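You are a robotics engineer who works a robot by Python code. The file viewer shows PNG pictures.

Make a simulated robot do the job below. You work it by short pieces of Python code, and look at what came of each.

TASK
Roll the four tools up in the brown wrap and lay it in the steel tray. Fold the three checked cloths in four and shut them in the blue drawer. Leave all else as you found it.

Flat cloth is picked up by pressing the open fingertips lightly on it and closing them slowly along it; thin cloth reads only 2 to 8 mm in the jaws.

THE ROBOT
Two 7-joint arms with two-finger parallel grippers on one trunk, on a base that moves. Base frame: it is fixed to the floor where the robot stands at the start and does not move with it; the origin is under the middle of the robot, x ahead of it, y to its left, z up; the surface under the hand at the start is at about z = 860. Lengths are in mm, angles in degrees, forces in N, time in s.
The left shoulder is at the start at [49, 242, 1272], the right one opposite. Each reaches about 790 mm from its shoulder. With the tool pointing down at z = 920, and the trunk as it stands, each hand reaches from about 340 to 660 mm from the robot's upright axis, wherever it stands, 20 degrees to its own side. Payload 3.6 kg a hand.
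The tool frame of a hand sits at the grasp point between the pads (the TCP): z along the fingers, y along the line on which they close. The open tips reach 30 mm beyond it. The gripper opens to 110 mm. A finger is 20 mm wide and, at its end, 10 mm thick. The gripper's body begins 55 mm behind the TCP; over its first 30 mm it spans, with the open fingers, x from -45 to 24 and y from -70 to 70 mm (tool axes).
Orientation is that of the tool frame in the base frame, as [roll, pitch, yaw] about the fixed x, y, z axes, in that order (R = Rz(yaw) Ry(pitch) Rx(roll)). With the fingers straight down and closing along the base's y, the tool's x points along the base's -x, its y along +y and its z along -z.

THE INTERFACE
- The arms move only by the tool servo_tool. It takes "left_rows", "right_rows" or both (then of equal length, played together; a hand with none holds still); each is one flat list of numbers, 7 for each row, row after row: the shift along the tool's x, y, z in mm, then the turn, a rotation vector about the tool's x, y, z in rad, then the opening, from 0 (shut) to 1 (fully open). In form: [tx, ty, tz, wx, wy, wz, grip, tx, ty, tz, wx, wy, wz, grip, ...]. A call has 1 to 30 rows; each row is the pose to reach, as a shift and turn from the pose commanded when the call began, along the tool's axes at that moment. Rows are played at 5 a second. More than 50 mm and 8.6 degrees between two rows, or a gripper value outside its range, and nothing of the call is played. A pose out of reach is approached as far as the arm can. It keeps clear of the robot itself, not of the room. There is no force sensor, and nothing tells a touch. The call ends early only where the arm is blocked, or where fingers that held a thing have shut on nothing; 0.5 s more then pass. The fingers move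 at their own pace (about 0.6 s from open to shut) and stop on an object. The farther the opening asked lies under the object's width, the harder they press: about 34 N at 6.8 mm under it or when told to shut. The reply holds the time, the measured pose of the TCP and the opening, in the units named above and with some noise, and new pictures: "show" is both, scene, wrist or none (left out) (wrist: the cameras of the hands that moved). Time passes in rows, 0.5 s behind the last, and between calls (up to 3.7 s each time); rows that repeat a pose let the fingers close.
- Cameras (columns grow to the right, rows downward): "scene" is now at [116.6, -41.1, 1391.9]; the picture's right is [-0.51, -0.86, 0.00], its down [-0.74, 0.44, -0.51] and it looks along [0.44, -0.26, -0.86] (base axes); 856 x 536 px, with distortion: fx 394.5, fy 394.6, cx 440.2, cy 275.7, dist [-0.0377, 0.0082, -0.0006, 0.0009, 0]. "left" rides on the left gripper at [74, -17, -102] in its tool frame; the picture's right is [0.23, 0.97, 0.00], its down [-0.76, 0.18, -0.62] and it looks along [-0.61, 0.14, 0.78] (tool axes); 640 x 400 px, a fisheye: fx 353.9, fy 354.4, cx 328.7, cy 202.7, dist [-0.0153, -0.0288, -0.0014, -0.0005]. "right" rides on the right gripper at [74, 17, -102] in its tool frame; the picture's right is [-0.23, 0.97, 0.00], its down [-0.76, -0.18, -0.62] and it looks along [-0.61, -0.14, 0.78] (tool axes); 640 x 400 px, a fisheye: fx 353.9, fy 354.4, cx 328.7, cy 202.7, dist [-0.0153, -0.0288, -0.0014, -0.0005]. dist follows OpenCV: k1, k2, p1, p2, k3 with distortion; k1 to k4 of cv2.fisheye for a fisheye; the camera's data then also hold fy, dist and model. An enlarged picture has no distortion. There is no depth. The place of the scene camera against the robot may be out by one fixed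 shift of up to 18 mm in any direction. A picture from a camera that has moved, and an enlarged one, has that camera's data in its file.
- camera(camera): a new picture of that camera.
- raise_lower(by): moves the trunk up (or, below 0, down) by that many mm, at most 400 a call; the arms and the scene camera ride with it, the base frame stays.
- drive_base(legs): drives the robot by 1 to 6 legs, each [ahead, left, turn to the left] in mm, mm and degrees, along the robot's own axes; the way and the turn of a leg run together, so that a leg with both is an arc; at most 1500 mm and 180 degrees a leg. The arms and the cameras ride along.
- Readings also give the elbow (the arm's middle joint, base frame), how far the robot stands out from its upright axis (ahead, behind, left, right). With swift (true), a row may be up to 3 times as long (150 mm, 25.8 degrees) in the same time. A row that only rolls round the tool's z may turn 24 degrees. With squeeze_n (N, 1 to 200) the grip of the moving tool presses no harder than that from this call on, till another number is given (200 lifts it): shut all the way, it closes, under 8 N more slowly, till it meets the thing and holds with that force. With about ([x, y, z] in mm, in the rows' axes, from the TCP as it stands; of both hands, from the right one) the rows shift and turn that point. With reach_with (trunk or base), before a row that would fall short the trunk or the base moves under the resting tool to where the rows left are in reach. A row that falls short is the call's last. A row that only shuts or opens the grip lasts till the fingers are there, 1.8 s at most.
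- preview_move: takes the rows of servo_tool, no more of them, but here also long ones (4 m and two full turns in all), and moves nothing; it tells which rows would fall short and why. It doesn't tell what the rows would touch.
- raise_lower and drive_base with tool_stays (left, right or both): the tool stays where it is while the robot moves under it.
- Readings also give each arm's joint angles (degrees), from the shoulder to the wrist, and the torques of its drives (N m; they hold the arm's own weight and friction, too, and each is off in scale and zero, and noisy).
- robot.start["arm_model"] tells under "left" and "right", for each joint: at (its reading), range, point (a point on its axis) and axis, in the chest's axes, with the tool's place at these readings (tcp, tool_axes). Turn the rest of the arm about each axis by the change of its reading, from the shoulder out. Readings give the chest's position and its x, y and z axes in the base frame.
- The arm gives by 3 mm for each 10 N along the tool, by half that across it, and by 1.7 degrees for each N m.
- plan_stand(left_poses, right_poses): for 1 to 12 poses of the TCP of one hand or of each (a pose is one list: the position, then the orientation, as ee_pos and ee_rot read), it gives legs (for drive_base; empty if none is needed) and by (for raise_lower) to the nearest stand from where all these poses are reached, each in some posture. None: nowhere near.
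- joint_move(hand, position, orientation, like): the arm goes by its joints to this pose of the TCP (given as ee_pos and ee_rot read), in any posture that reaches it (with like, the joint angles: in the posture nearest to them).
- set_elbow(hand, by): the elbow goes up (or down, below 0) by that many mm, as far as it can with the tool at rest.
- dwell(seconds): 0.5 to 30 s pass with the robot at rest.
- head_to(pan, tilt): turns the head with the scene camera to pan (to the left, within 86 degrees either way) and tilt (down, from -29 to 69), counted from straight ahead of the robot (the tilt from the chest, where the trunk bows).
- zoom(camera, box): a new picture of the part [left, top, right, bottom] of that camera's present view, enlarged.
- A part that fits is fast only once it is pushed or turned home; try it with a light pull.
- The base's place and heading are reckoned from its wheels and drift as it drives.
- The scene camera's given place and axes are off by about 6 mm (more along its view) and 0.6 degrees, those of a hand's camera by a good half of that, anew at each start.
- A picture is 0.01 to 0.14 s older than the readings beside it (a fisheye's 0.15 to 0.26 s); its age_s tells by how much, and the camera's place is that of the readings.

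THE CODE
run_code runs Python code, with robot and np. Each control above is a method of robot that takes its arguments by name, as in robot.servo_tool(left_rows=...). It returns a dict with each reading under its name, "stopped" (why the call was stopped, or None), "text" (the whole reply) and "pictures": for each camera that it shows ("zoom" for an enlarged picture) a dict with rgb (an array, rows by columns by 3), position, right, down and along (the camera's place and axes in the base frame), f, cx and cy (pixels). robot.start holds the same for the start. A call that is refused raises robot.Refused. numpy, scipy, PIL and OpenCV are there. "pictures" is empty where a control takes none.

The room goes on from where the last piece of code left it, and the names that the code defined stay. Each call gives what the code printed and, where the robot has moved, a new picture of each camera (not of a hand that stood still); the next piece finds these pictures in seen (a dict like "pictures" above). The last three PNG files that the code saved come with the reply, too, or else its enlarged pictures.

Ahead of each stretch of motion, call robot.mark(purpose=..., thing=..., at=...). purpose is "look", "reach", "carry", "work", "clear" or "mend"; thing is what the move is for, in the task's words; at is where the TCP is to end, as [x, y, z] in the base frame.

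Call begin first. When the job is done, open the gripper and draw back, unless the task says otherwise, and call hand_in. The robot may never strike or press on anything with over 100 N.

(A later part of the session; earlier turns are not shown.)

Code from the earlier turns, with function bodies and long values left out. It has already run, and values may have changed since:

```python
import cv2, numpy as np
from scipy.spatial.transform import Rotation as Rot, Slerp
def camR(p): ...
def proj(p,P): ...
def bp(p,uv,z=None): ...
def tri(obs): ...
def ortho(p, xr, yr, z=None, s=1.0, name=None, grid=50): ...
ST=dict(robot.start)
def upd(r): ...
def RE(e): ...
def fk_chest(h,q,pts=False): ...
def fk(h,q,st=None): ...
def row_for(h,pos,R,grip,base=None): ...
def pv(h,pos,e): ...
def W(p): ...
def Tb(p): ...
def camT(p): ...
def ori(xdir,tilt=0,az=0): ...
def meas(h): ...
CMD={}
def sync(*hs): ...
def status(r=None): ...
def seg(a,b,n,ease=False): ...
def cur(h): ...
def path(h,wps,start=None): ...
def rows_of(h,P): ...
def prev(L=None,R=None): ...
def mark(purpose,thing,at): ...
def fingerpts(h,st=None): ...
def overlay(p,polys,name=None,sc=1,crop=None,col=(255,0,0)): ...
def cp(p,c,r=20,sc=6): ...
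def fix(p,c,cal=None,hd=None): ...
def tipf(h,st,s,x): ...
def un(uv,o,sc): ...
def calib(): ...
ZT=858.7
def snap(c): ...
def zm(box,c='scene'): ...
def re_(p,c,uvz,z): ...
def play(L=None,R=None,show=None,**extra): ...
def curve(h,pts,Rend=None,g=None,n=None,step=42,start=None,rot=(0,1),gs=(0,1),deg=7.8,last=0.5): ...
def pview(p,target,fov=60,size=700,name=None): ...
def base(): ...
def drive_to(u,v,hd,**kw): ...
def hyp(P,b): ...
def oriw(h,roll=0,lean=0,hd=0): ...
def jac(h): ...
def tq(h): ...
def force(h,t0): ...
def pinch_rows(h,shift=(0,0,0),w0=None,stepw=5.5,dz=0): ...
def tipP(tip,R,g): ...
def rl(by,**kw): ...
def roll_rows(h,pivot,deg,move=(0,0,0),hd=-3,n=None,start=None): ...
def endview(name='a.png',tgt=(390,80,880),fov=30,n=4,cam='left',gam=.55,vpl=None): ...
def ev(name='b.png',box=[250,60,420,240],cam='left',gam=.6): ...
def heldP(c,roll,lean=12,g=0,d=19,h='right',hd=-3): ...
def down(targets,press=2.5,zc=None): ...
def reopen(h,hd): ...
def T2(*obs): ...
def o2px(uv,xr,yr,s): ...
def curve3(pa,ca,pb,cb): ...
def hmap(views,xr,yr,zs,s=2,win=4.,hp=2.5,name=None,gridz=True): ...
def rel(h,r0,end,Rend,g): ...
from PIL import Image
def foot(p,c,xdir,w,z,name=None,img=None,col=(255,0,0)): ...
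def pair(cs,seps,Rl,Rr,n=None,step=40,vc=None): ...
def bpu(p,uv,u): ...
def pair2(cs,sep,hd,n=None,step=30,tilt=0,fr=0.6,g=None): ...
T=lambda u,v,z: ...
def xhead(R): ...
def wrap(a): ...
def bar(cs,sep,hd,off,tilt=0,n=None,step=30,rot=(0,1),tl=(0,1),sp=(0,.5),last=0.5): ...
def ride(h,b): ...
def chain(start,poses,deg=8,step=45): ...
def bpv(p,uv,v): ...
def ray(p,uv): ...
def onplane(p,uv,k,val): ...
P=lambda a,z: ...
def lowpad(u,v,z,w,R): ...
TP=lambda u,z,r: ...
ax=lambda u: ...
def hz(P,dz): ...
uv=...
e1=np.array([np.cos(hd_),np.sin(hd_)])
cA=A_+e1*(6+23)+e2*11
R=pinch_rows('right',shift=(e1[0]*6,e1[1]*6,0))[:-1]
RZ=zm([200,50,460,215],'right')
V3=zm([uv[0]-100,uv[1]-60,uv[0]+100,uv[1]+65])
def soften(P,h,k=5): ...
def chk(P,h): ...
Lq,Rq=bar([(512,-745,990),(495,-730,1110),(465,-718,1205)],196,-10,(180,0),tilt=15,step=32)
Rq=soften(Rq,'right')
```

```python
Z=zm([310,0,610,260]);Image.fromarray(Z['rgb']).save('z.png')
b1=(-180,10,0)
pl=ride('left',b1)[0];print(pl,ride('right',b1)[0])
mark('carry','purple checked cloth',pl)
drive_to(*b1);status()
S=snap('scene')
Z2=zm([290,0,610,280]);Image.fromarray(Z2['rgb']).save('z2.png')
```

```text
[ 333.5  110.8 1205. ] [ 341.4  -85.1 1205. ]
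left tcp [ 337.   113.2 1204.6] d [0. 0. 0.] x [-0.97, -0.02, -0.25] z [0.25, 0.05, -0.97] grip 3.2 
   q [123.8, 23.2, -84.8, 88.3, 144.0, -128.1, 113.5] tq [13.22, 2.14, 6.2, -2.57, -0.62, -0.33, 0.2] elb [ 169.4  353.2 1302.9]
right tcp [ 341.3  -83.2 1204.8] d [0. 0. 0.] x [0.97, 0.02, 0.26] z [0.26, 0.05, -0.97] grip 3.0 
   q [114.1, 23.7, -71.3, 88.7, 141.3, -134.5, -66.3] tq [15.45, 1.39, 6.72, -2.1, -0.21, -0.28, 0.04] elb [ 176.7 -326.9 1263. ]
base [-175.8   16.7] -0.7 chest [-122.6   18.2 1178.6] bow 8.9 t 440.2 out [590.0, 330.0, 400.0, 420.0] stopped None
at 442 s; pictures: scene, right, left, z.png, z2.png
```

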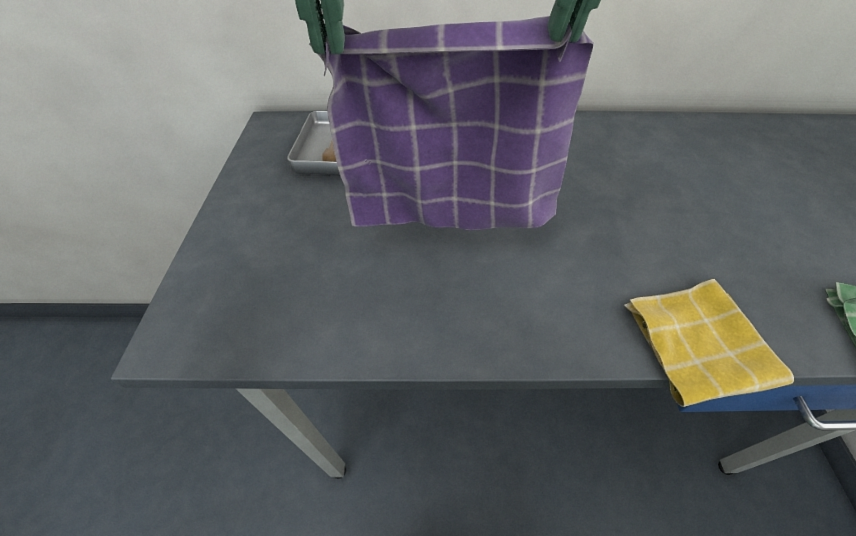

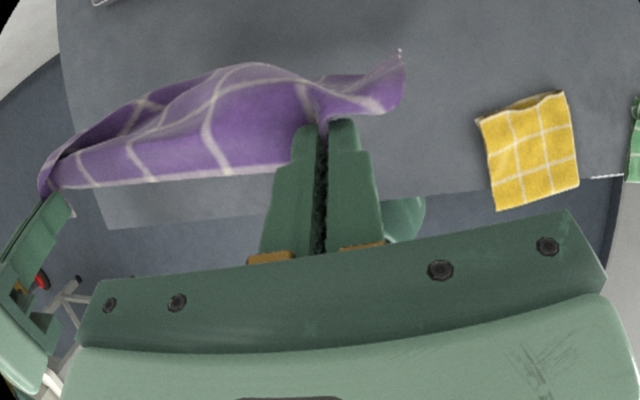

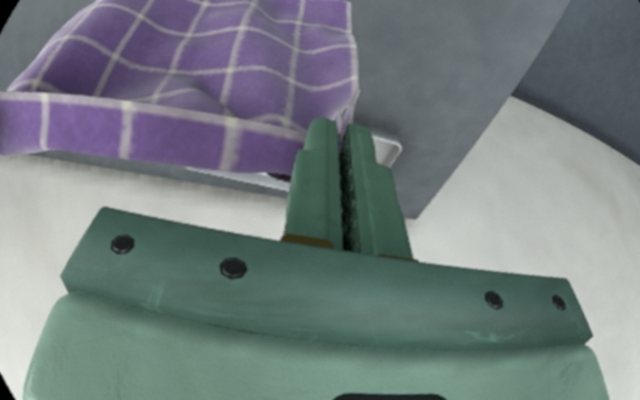

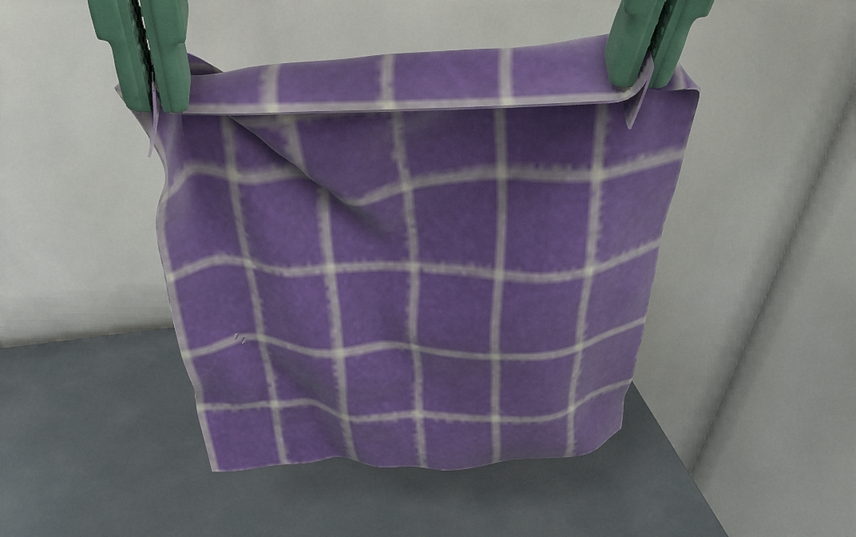

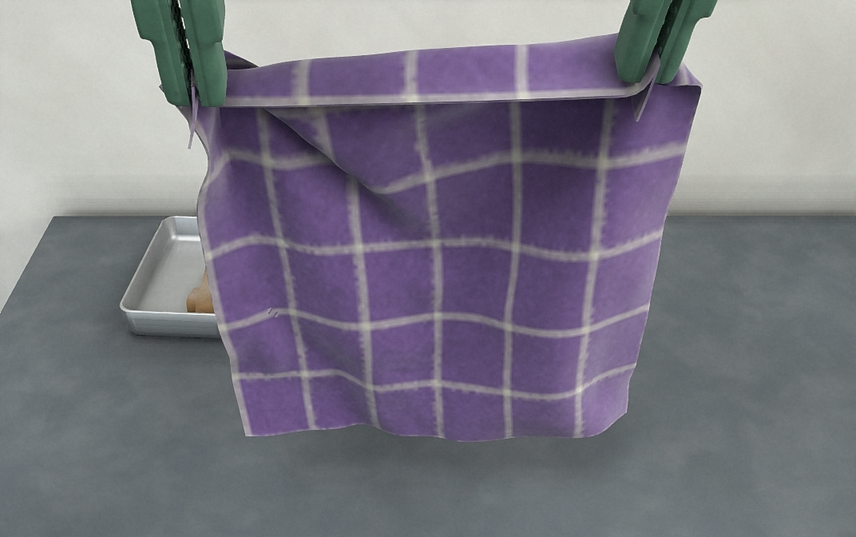

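```python
Ze=zm([250,340,700,420]);Image.fromarray(Ze['rgb']).save('ze.png')
print(bp(S,[(150,379.5),(400,380),(650,380.5)]).round(1))
print(bp(S,[(628,305),(680,404),(793,380),(714,280)],ZT+5).round(1))
print('tray',bp(S,[(290,165),(335,165)],ZT+25).round(1))
Lw=snap('left');print(T2((Z2,(247,436)),(Z2,(247,436))) if 0 else '')
print('bottom',onplane(Z2,(247,436),0,375),onplane(Z2,(440,440),0,375))
v0=155;uc=297
Lq,Rq=bar([(330,80,1203),(uc,v0,1200)],196,-90,(180,0),tilt=12,step=30)
chk(Lq,'left');chk(Rq,'right');prev(Lq,Rq)
print(Lq[-1][0],Rq[-1][0])
```

```text
[[ 184.3  380.9  858.7]
 [ 180.8   71.1  858.7]
 [ 173.3 -235.3  858.7]]
[[ 281.  -239.2  863.7]
 [ 141.4 -258.4  863.7]
 [ 166.5 -411.9  863.7]
 [ 321.7 -380.6  863.7]]
tray [[574.9 282.3 883.7]
 [572.8 201.5 883.7]]

bottom [375.  137.4 927.3] [375.   -4.2 920.8]
left max step 12.5 6.7
right max step 21.5 6.8
preview(15 rows): every row is in reach
[ 395.  155. 1200.] [ 199.  155. 1200.]
at 442 s; pictures: scene, ze.png
```

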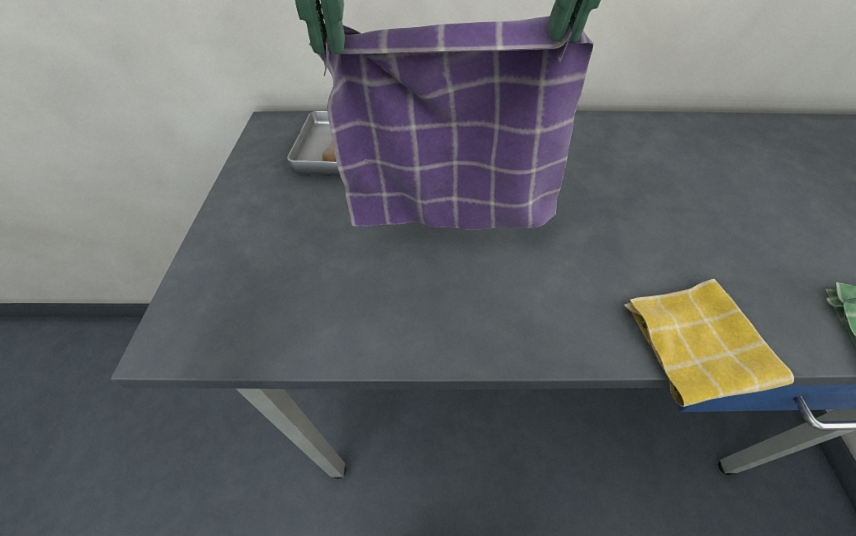

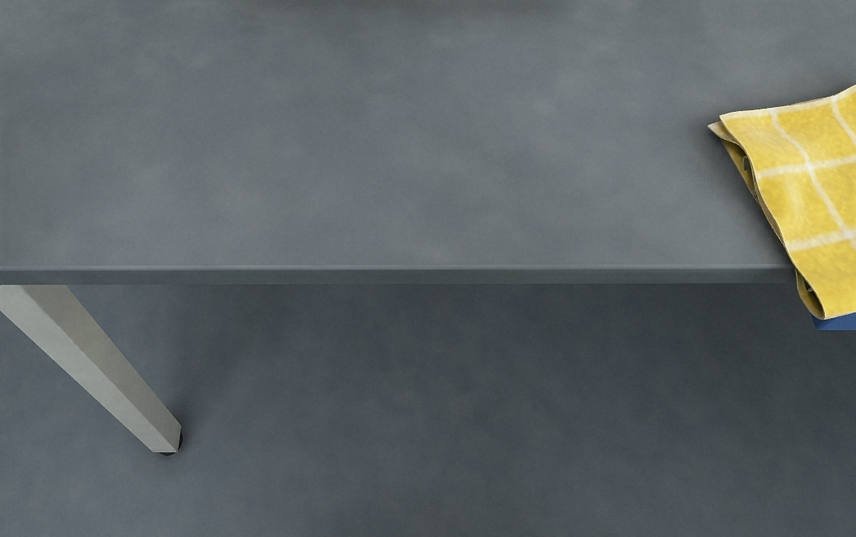

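```python
v0=160;uc=297
Lq,Rq=bar([(330,85,1203),(uc,v0,1196)],196,-90,(180,0),tilt=12,step=30)
sv=dict(CMD)
CMD['left']=(Lq[-1][0],Lq[-1][1]);CMD['right']=(Rq[-1][0],Rq[-1][1])
L2,R2=bar([(uc+1,v0-17,1176),(uc+1,v0-57,1144),(uc+2,v0-105,1105),(uc+2,v0-168,1040),(uc+2,v0-235,968)],196,-91,(180,0),tilt=0,step=24,tl=(0.1,.8))
CMD.update(sv)
chk(Lq+L2,'left');chk(Rq+R2,'right');prev(Lq+L2,Rq+R2)
```

```text
left max step 23.5 6.7
right max step 23.3 6.8
preview(30 rows): every row is in reach
at 442 s; pictures: scene
```

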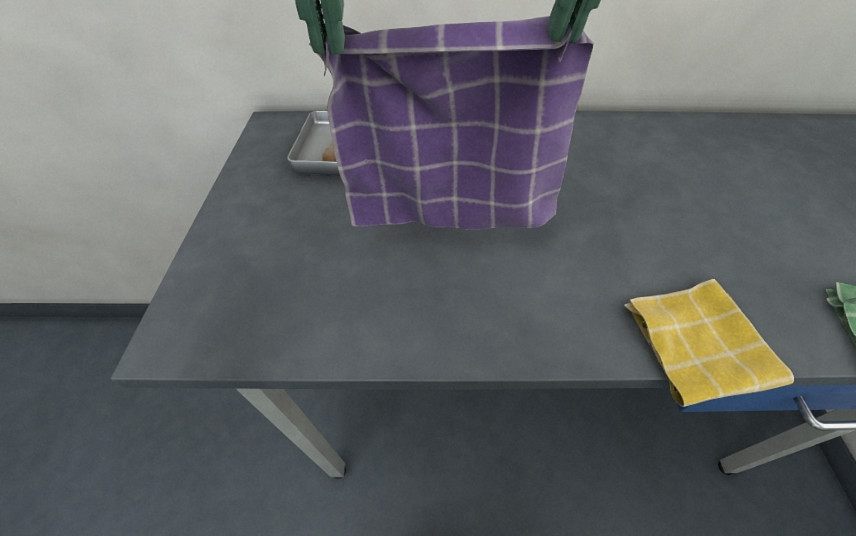

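```python
mark('carry','purple checked cloth',Lq[-1][0])
play(Lq,Rq);status()
Z2=zm([60,0,500,400]);Image.fromarray(Z2['rgb']).save('z2.png')
```

```text
left tcp [ 395.8  160.2 1195.2] d [ 0.8  0.2 -0.8] x [0.0, 1.0, -0.0] z [0.21, -0.0, -0.98] grip 3.0 
   q [111.4, 23.7, -70.1, 75.6, 140.0, -141.1, 16.4] tq [15.76, 0.97, 5.53, -0.62, -0.46, -0.28, 0.19] elb [ 187.9  356.6 1248.9]
right tcp [ 199.4  159.8 1195.5] d [ 0.4 -0.2 -0.5] x [-0.01, -1.0, 0.0] z [0.21, -0.0, -0.98] grip 2.8 
   q [142.1, -13.4, -95.3, 75.6, 155.0, -104.1, 28.8] tq [11.38, 7.83, 5.56, -5.47, 0.02, -0.08, 0.04] elb [ 113.5 -125.7 1377.1]
base [-175.8   16.5] -0.7 chest [-122.2   17.8 1178.5] bow 9.0 t 445.0 out [620.0, 330.0, 420.0, 310.0] stopped None
at 446 s; pictures: scene, right, left, z2.png
```

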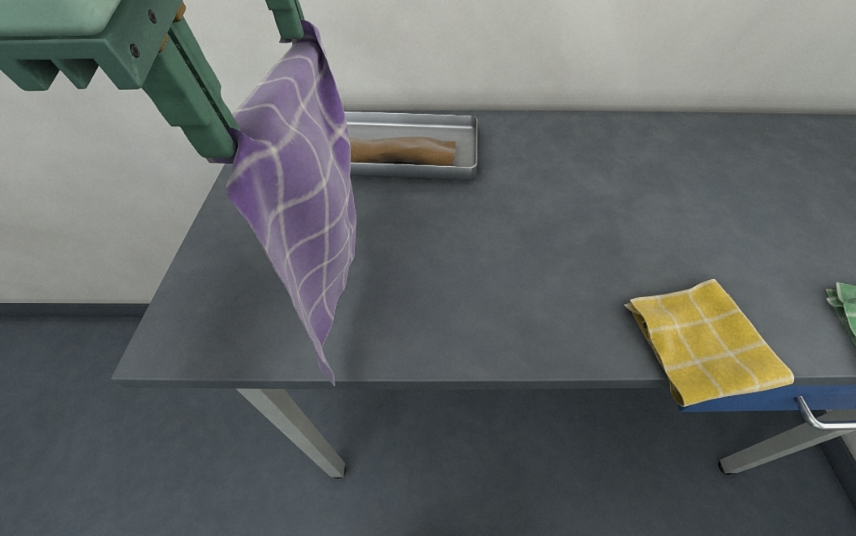

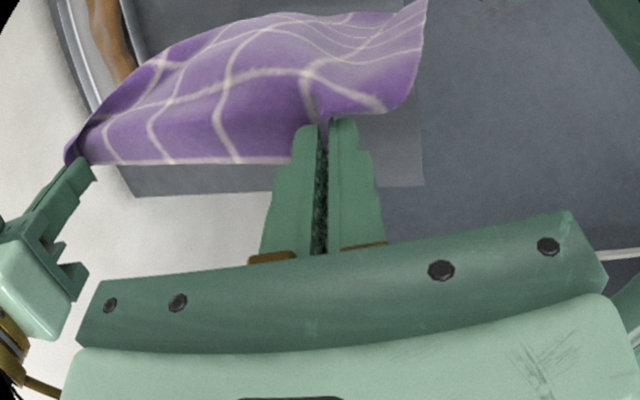

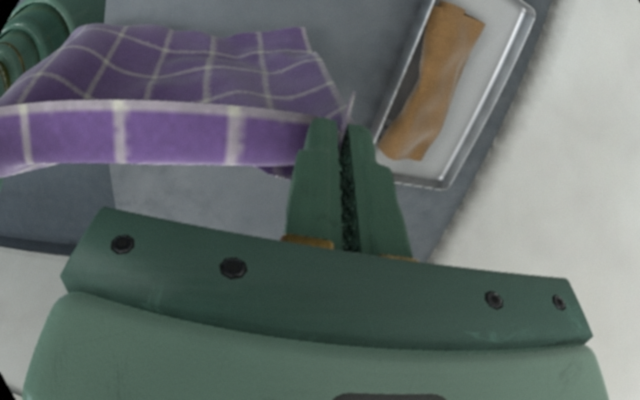

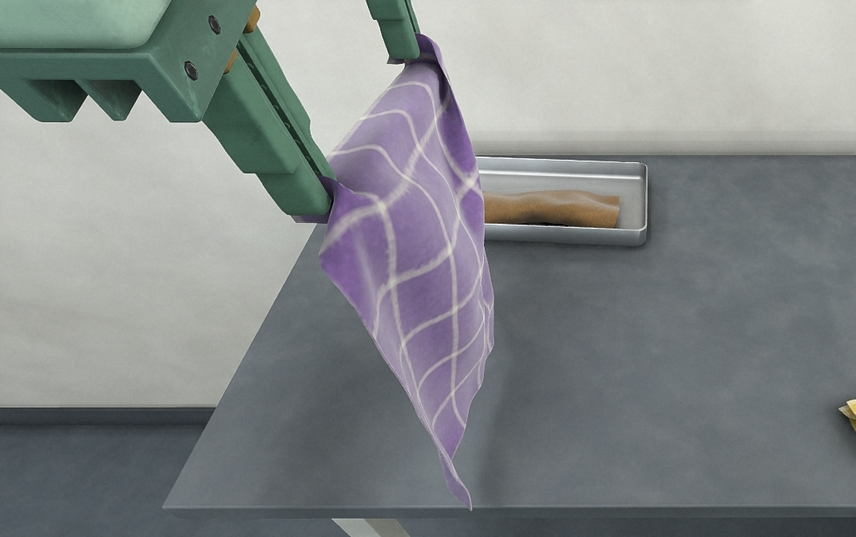

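```python
mark('carry','purple checked cloth',L2[-1][0])
play(L2,R2);status()
Z2=zm([200,150,620,430]);Image.fromarray(Z2['rgb']).save('z2.png')
```

```text
left tcp [396.7 -76.6 967.7] d [-0.3  0.1 -0.3] x [0.01, 1.0, 0.0] z [-0.0, 0.0, -1.0] grip 3.0 
   q [92.9, -24.0, -70.5, 21.0, 104.8, -113.5, -9.3] tq [15.65, -0.13, 2.79, 1.9, -0.38, -0.05, 0.22] elb [ 171.   104.  1156.9]
right tcp [201.2 -73.7 968. ] d [ 0.2 -0.4  0. ] x [-0.02, -1.0, 0.0] z [-0.0, -0.0, -1.0] grip 2.8 
   q [115.9, 27.3, -111.4, 121.9, 120.7, -84.3, 25.4] tq [13.91, 0.1, 7.03, -2.03, 0.14, -0.16, 0.05] elb [ 172.8 -346.5 1249.9]
base [-175.8   16.5] -0.7 chest [-122.4   17.6 1178.5] bow 8.9 t 450.0 out [630.0, 330.0, 310.0, 430.0] stopped None
at 450 s; pictures: scene, right, left, z2.png
```

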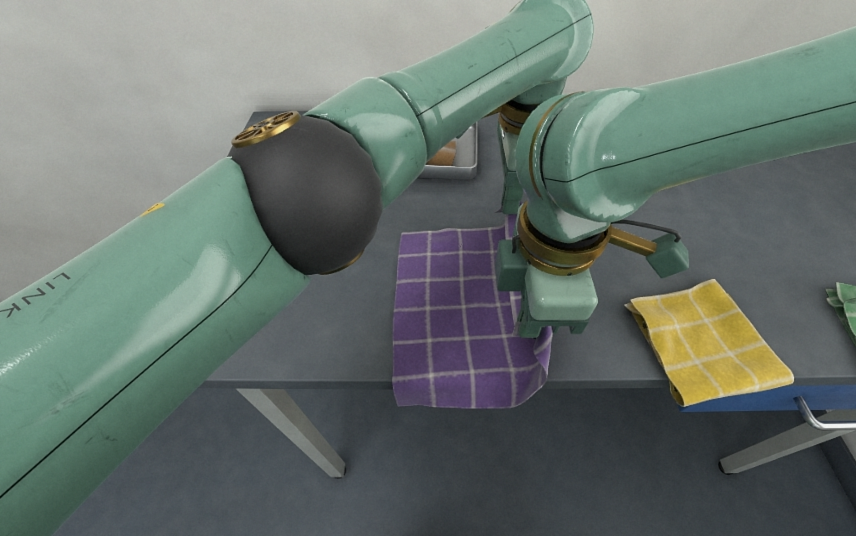

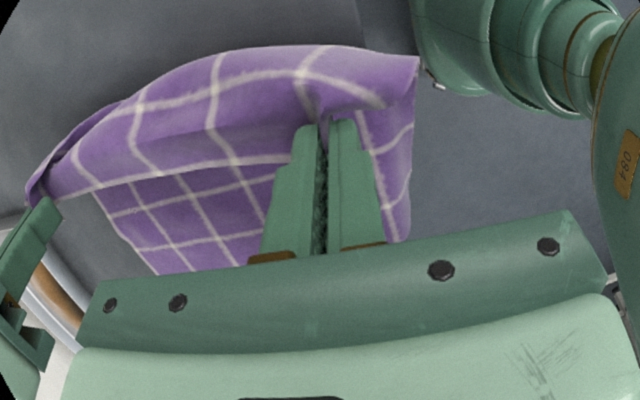

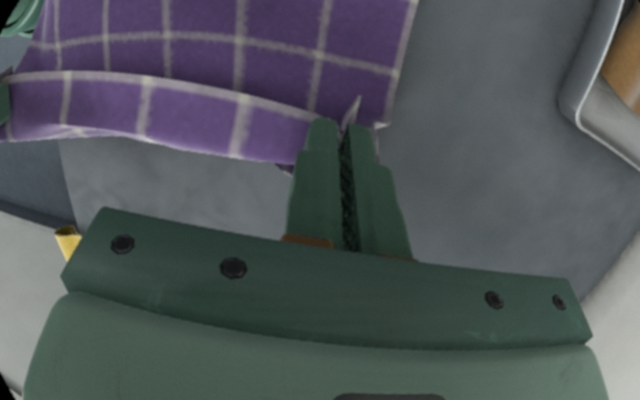

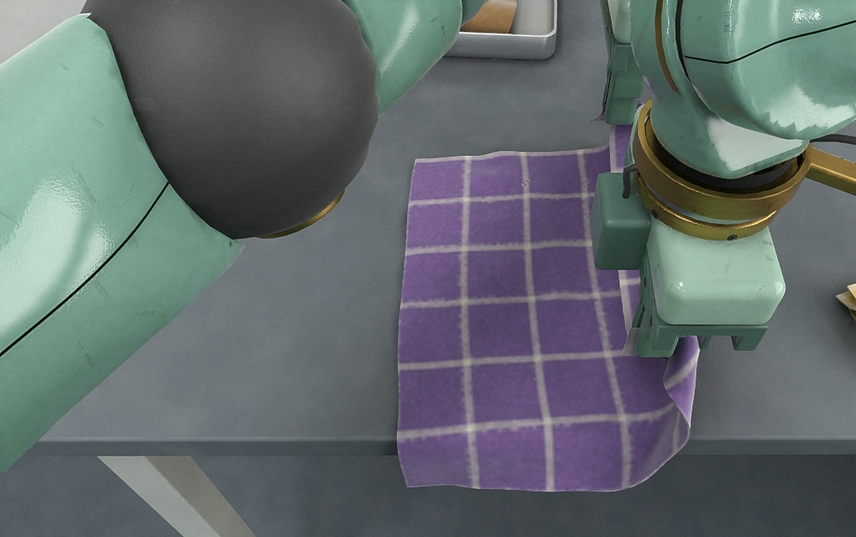

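```python
ortho(Z2,(110,480),(-140,160),z=ZT+2,s=2.2,name='o.png')
print('far free',bp(Z2,(415,159),ZT+2),'near free',bp(Z2,(407,486),ZT-12),bp(Z2,(407,486),ZT+2))
for nm,q in [('row5',[(398,436),(471,428),(546,421),(622,417)]),('row3',[(400,304),(465,302),(533,297),(596,295)]),('far',[(415,159),(467,156),(523,152),(580,150)])]:
    print(nm,bp(Z2,q,ZT+2)[:,:2].round(0).tolist())
LZ=zm([200,0,520,200],'left');Image.fromarray(LZ['rgb']).save('lz.png')
```

```text
far free [426.8  78.2 860.7] near free [153.2  73.4 846.7] [148.3  72.  860.7]
row5 [[181.0, 79.0], [185.0, 32.0], [189.0, -17.0], [191.0, -67.0]]
row3 [[281.0, 83.0], [282.0, 36.0], [286.0, -14.0], [287.0, -60.0]]
far [[427.0, 78.0], [430.0, 34.0], [433.0, -14.0], [435.0, -62.0]]
at 450 s; pictures: o.png, lz.png
```

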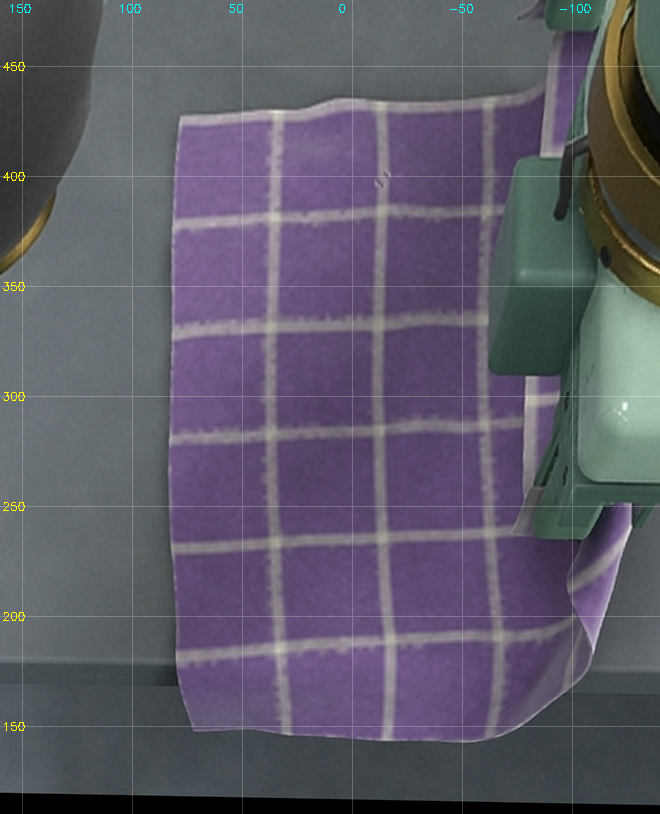

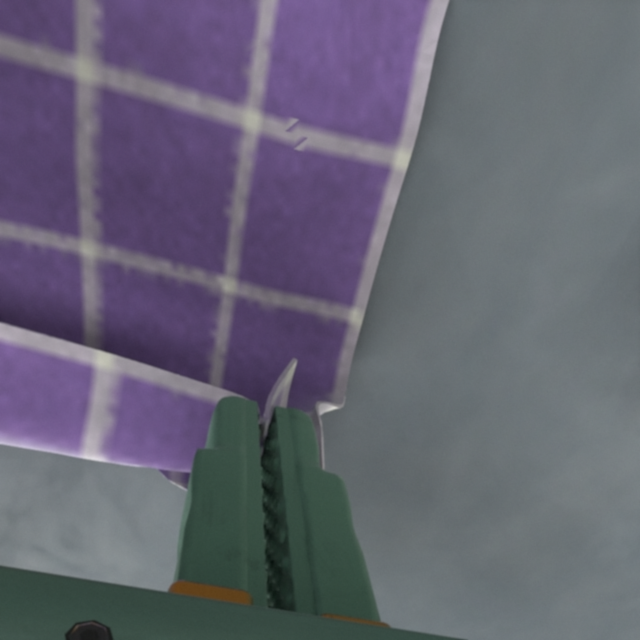

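```python
z0=ZT+32
Lq,Rq=bar([(297,-50,z0+90),(295,-15,z0+88),(292,30,z0+60),(290,62,z0+34)],197,-90,(180,0),tilt=0,step=20)
chk(Lq,'left');chk(Rq,'right')
if prev(Lq,Rq):
    mark('work','purple checked cloth',Lq[-1][0])
    play(Lq,Rq);status()
    Z2=zm([280,170,600,430]);Image.fromarray(Z2['rgb']).save('z2.png')
    LZ=zm([130,0,530,250],'left');Image.fromarray(LZ['rgb']).save('lz.png')
    RZ=zm([130,0,530,250],'right');Image.fromarray(RZ['rgb']).save('rz.png')
```

```text
left max step 20.1 0.1
right max step 19.7 0.1
preview(9 rows): every row is in reach
left tcp [388.7  61.7 924.1] d [ 0.2 -0.3 -0.6] x [0.0, 1.0, 0.0] z [-0.0, 0.0, -1.0] grip 3.0 
   q [84.4, 10.3, -77.0, 67.6, 111.1, -115.2, 3.9] tq [15.86, 0.31, 5.9, 1.29, -0.25, -0.17, 0.18] elb [ 203.3  283.5 1104. ]
right tcp [190.9  62.  924.8] d [-0.6 -0.   0.1] x [0.0, -1.0, 0.0] z [-0.0, -0.0, -1.0] grip 2.8 
   q [108.8, 1.4, -110.4, 103.7, 118.7, -80.8, 31.8] tq [13.99, 1.78, 7.06, -1.32, -0.02, 0.09, 0.06] elb [ 204.  -207.9 1220. ]
base [-175.8   16.5] -0.7 chest [-122.4   17.7 1178.5] bow 8.9 t 452.5 out [620.0, 330.0, 340.0, 300.0] stopped None
at 453 s; pictures: scene, right, left, z2.png, lz.png, rz.png
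```

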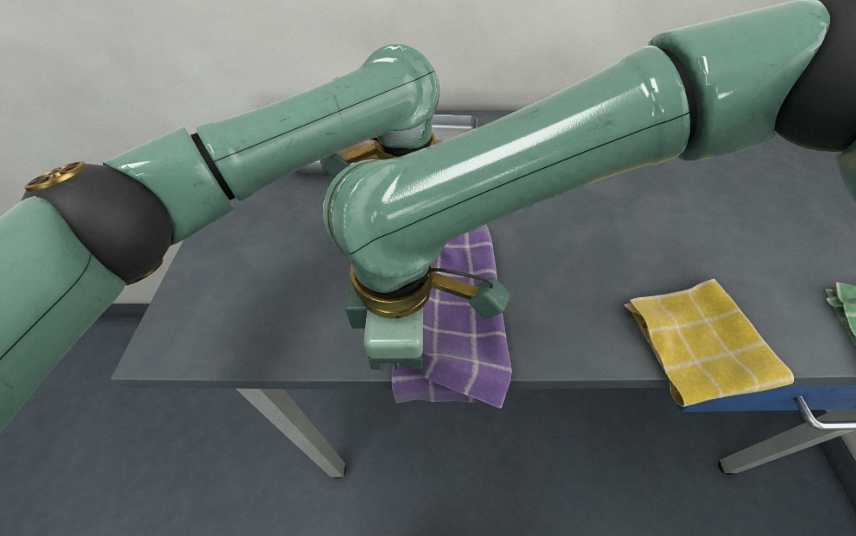

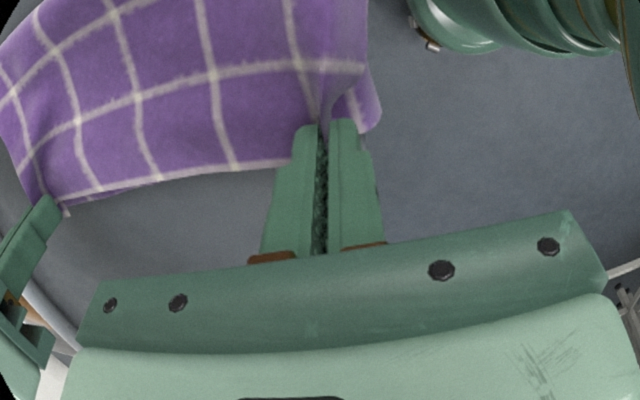

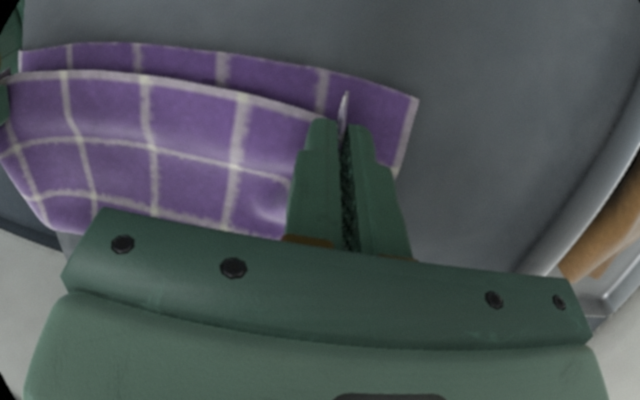

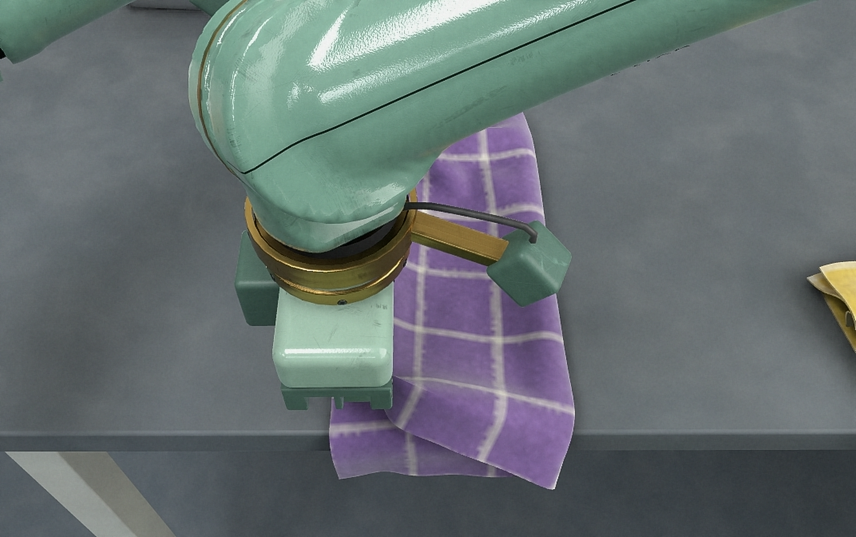

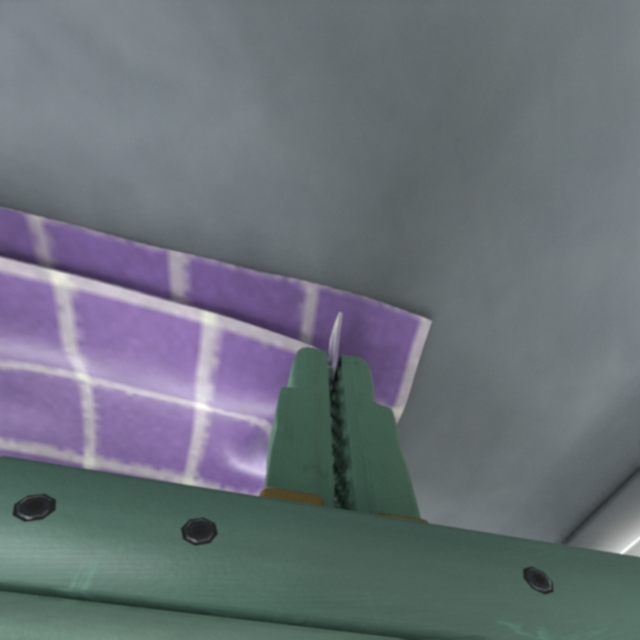

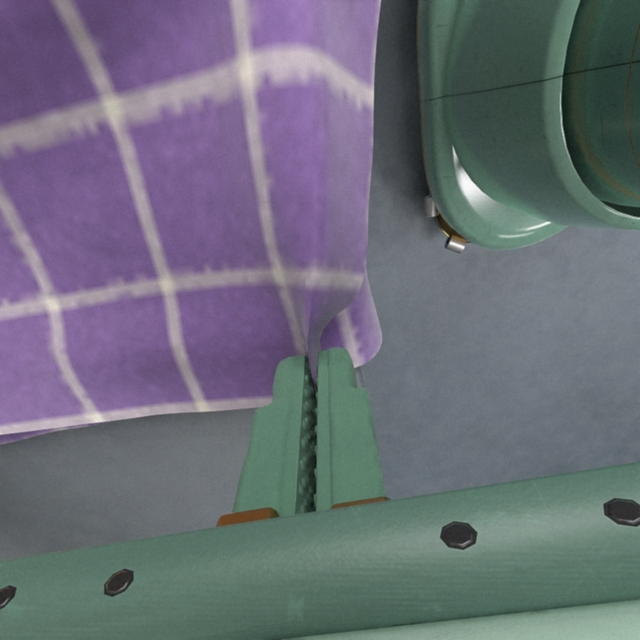

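```python
Lw=snap('left')
print('bottom corner, stripes',bp(LZ,[(432,321),(311,283),(178,253),(35,215)],ZT+3).round(1))
print('bottom far',bp(Lw,[(134,43),(70,43),(20,51)],ZT+3).round(1))
for z in (890,895): print('top hem',z,bp(LZ,[(212,312),(60,273)],z).round(1),bp(Lw,[(66,72)],z).round(1))
print('tri',T2((LZ,(212,312)),(seen and snap('right'),(97,192))))
Rw=snap('right')
print('tri',T2((LZ,(60,273)),(RZ,(97,420))),T2((Lw,(66,72)),(RZ,(203,410))))
```

```text
bottom corner, stripes [[427.8  81.  861.7]
 [377.2  84.6 861.7]
 [327.7  84.2 861.7]
 [279.   85.6 861.7]]
bottom far [[277.1  85.4 861.7]
 [230.1  85.2 861.7]
 [177.7  82.4 861.7]]
top hem 890 [[346.   76.8 890. ]
 [299.1  78.6 890. ]] [250.3  78.3 890. ]
top hem 895 [[346.8  78.9 895. ]
 [301.6  80.7 895. ]] [254.7  80.4 895. ]
tri ([344.0, 68.6, 873.4], np.float64(1.4))
tri ([291.5, 71.6, 874.3], np.float64(0.8)) ([241.9, 73.8, 879.9], np.float64(0.5))
at 453 s; pictures: none, as the robot has not moved
```

```python
Lq,Rq=bar([(275.5,73,z0+25)],197,-90,(180,0),tilt=0,step=10,n=3)
mark('work','purple checked cloth',Lq[-1][0])
play(Lq,Rq)
LZ=zm([130,0,530,250],'left');Image.fromarray(LZ['rgb']).save('lz.png')
RZ=zm([130,0,530,250],'right');Image.fromarray(RZ['rgb']).save('rz.png')
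Z2=zm([280,170,600,430]);Image.fromarray(Z2['rgb']).save('z2.png')
```

```text
at 454 s; pictures: scene, right, left, lz.png, rz.png, z2.png
```

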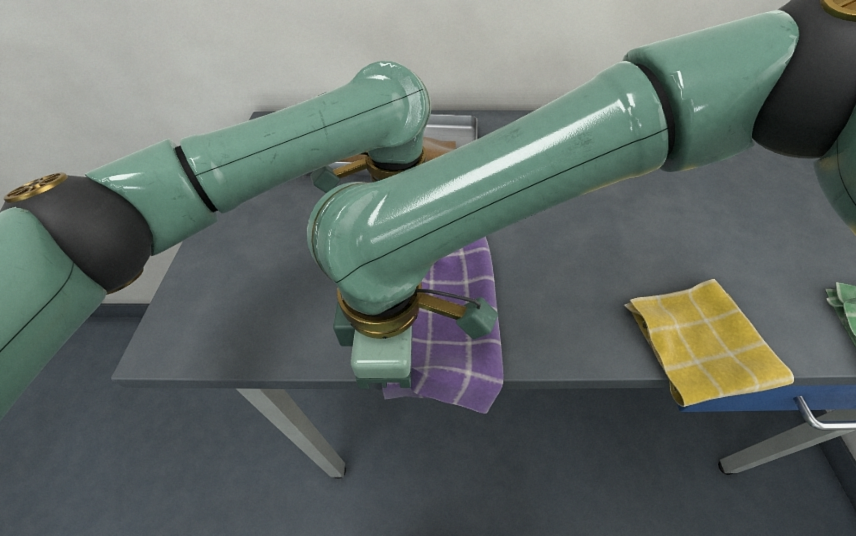

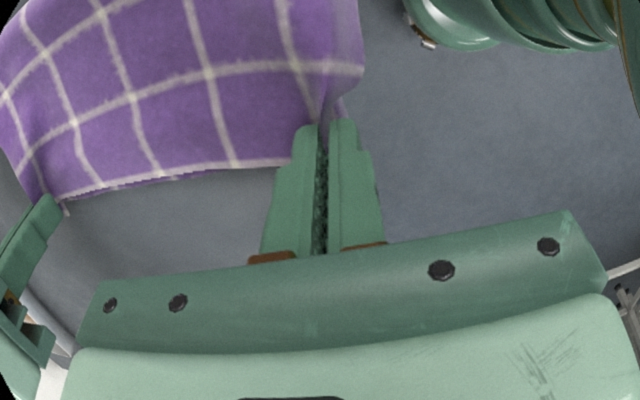

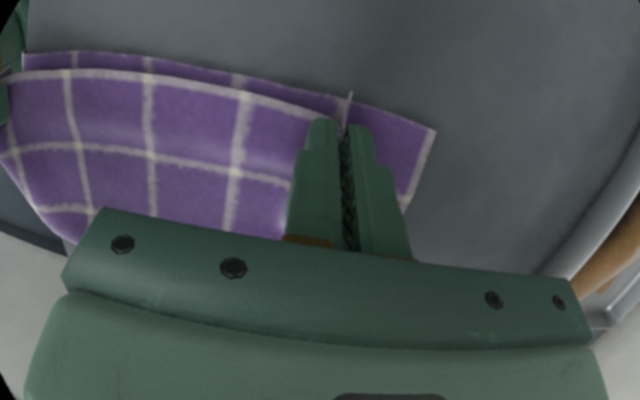

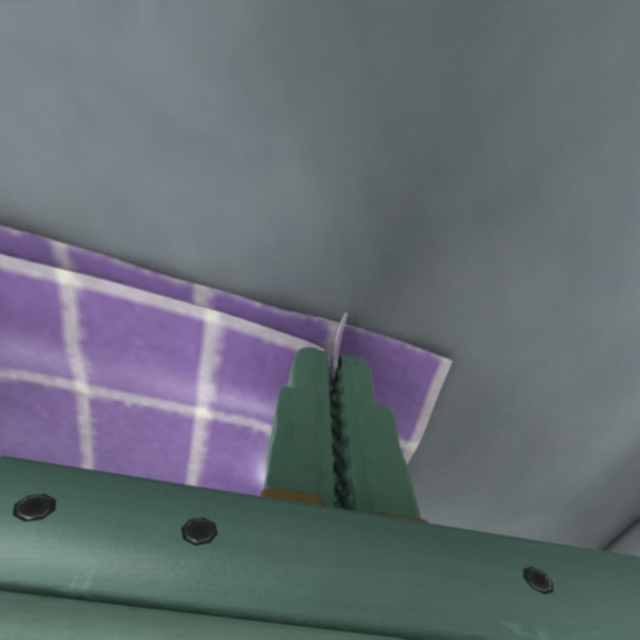

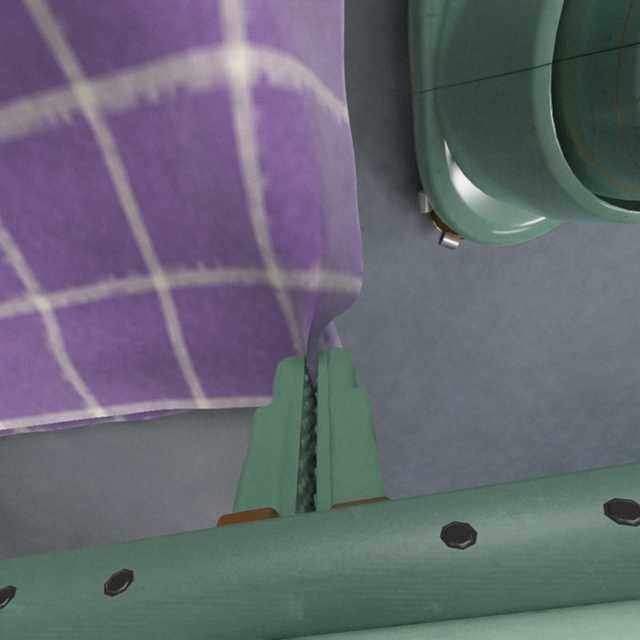

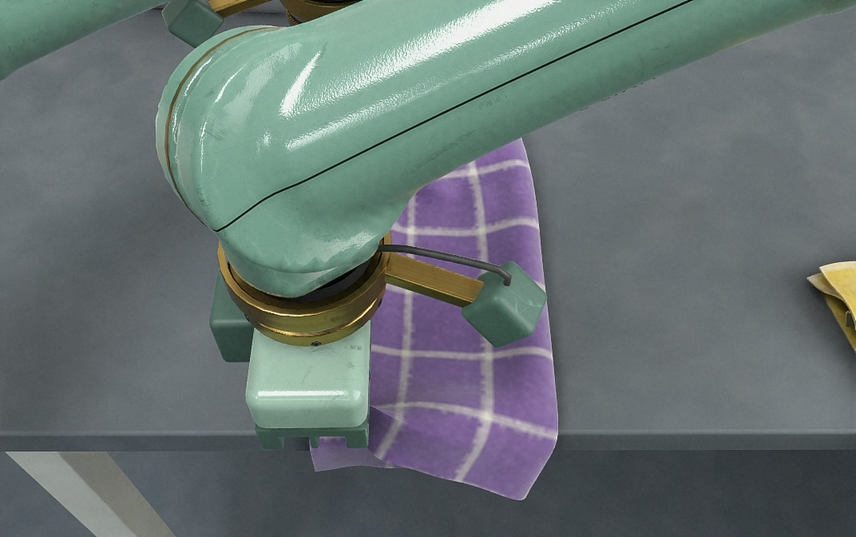

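```python
Lw=snap('left')
print('bottom',bp(LZ,[(452,360),(332,320),(202,286),(58,241)],ZT+3).round(1),bp(Lw,[(77,51),(25,54)],ZT+3).round(1))
for z in (875,885): print('top hem',z,bp(LZ,[(212,311),(66,271)],z).round(1),bp(Lw,[(68,71)],z).round(1))
print('tri',T2((LZ,(66,271)),(RZ,(100,416))),T2((Lw,(68,71)),(RZ,(205,409))))
print('fold',bp(Z2,[(557,436),(552,360),(540,230)],ZT+8).round(1))
```

```text
bottom [[424.1  81.4 861.7]
 [372.8  86.6 861.7]
 [324.   88.3 861.7]
 [275.6  92.5 861.7]] [[228.7  93.7 861.7]
 [179.5  93.5 861.7]]
top hem 875 [[330.4  85.5 875. ]
 [283.4  88.1 875. ]] [232.2  87.1 875. ]
top hem 885 [[332.   89.6 885. ]
 [288.4  92.1 885. ]] [240.8  91.2 885. ]
tri ([277.6, 82.5, 862.3], np.float64(0.7)) ([227.8, 84.9, 869.7], np.float64(0.1))
fold [[172.2 -52.4 866.7]
 [221.4 -55.1 866.7]
 [322.  -58.1 866.7]]
at 454 s; pictures: none, as the robot has not moved
```

```python
pl,Rl_,_=cur('left');pr,Rr_,_=cur('right')
mark('clear','purple checked cloth',pl+[0,0,70])
Lq=path('left',[(pl+[3,1,0],None,22,-1),(pl+[6,1,4],None,44,-1),(pl+[8,1,18],None,50,-1),(pl+[6,15,70],None,50,30)])
Rq=path('right',[(pr+[-3,3,0],None,22,-1),(pr+[-6,3,4],None,44,-1),(pr+[-8,3,18],None,50,-1),(pr+[-6,-10,70],None,50,30)])
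play(Lq,Rq);status()
LZ=zm([60,0,560,260],'left');Image.fromarray(LZ['rgb']).save('lz.png')
RZ=zm([100,0,500,260],'right');Image.fromarray(RZ['rgb']).save('rz.png')
```

```text
left tcp [380.3  87.6 985.5] d [ 0.3 -0.4 -0.2] x [0.0, 1.0, 0.0] z [-0.0, 0.0, -1.0] grip 50.0 
   q [91.1, 16.2, -77.3, 75.4, 121.9, -121.6, 10.0] tq [16.31, 1.06, 6.21, 0.53, -0.2, -0.21, 0.23] elb [ 205.2  315.2 1140.1]
right tcp [170.6  62.1 986.1] d [-0.4 -0.9  0.4] x [-0.0, -1.0, -0.0] z [-0.0, 0.0, -1.0] grip 50.5 
   q [116.9, 2.5, -105.6, 108.7, 127.3, -83.8, 35.1] tq [13.43, 2.53, 7.14, -2.79, -0.04, 0.05, 0.08] elb [ 194.2 -213.5 1265. ]
base [-175.9   16.6] -0.7 chest [-122.4   17.8 1178.5] bow 9.0 t 455.7 out [610.0, 330.0, 370.0, 300.0] stopped None
at 456 s; pictures: scene, right, left, lz.png, rz.png
```

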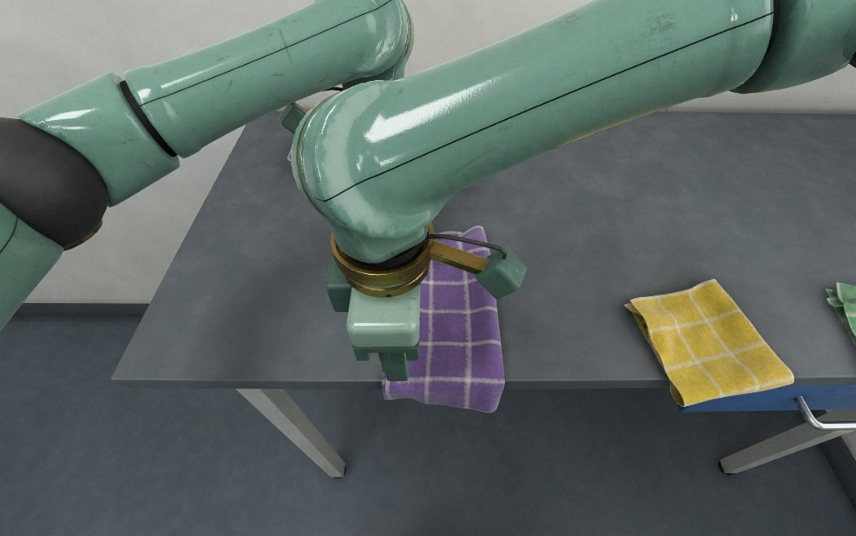

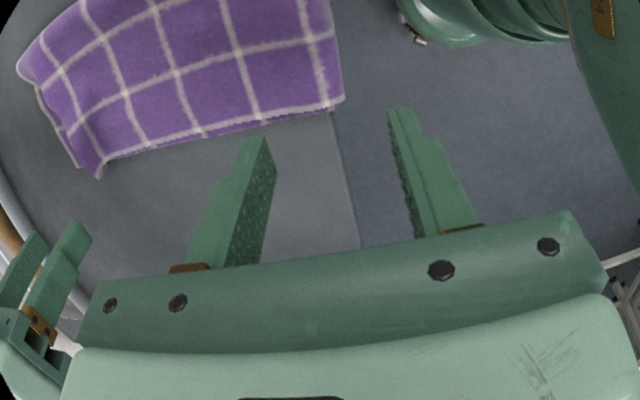

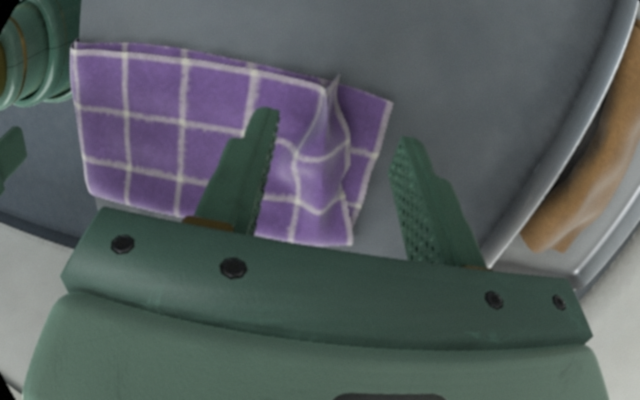

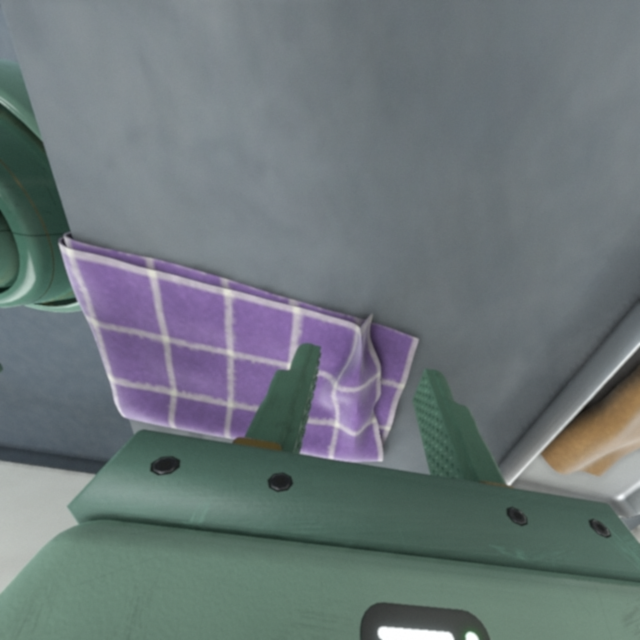

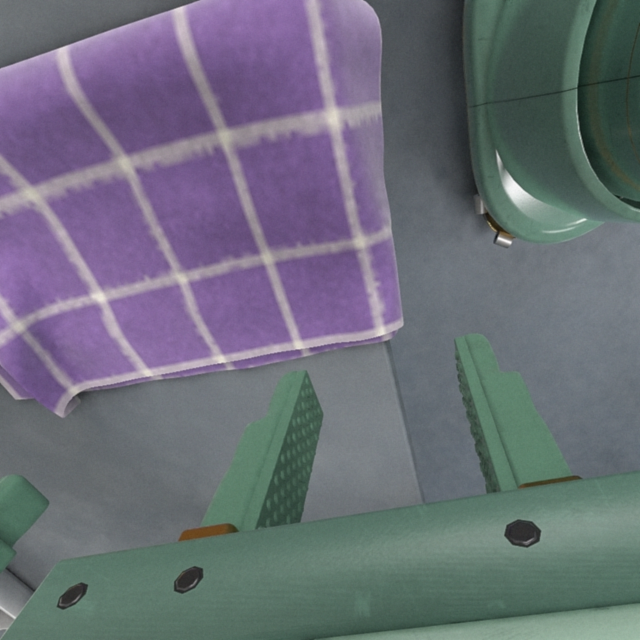

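```python
LZ=zm([250,50,420,250],'left');Image.fromarray(LZ['rgb']).save('lz.png')
RZ=zm([0,40,170,200],'right');Image.fromarray(RZ['rgb']).save('rz.png')
Z2=zm([370,200,530,330]);Image.fromarray(Z2['rgb']).save('z2.png')
```

```text
at 456 s; pictures: lz.png, rz.png, z2.png
```

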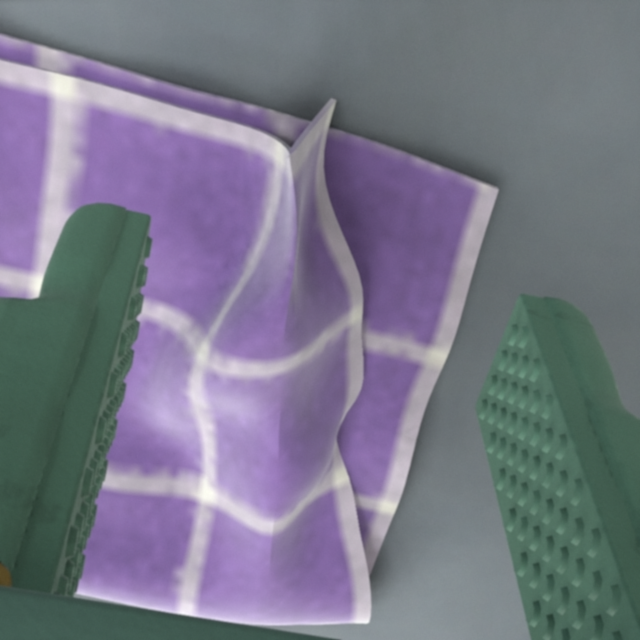

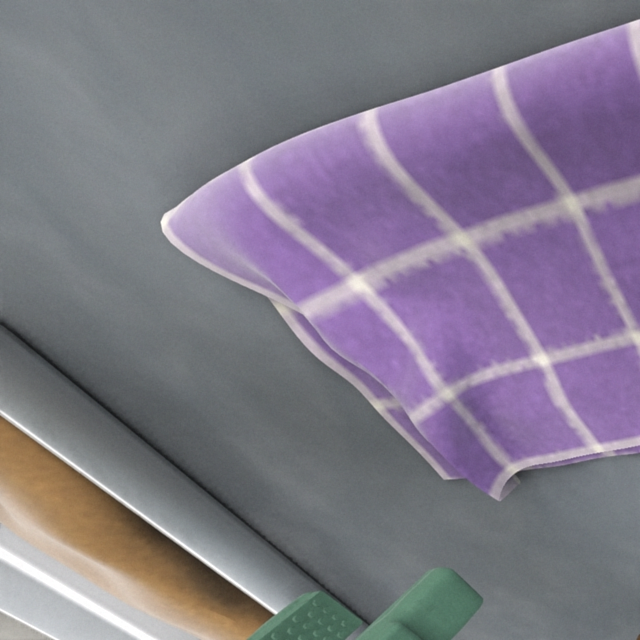

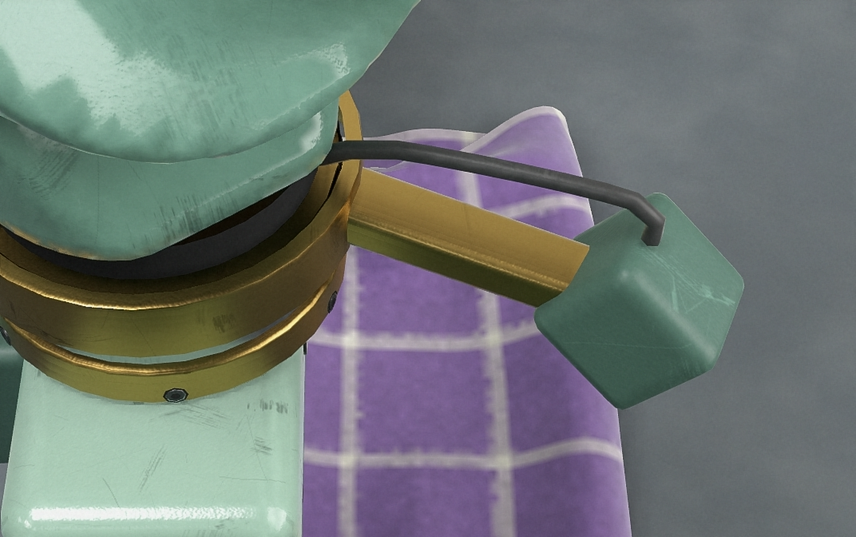

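```python
for nm,a_,b_ in [('val1',(205,358),(447,397)),('rid1',(288,362),(415,418)),('val2',(207,492),(355,287)),('rid2',(272,528),(303,312)),('hemval',(283,148),(515,468)),('hemrid',(292,158),(497,497)),('botcorner',(497,189),(445,479)),('foldend',(368,620),(163,220))]:
    print(nm,T2((LZ,a_),(RZ,b_)))
print('edge',bp(LZ,[(333,100),(325,195),(360,313),(340,440),(343,478)],865).round(1))
```

```text
val1 ([365.7, 31.9, 874.9], np.float64(1.9))
rid1 ([384.8, 36.8, 877.9], np.float64(1.7))
val2 ([373.9, -14.8, 866.8], np.float64(1.2))
rid2 ([391.3, -12.2, 879.0], np.float64(2.0))
hemval ([374.6, 78.1, 859.2], np.float64(0.9))
hemrid ([375.8, 83.5, 879.2], np.float64(0.5))
botcorner ([425.3, 77.8, 852.4], np.float64(1.4))
foldend ([428.3, -51.5, 865.7], np.float64(2.6))
edge [[382.8  91.8 865. ]
 [386.1  71.3 865. ]
 [401.2  44.6 865. ]
 [405.7   7.4 865. ]
 [409.6  -4.6 865. ]]
at 456 s; pictures: none, as the robot has not moved
```

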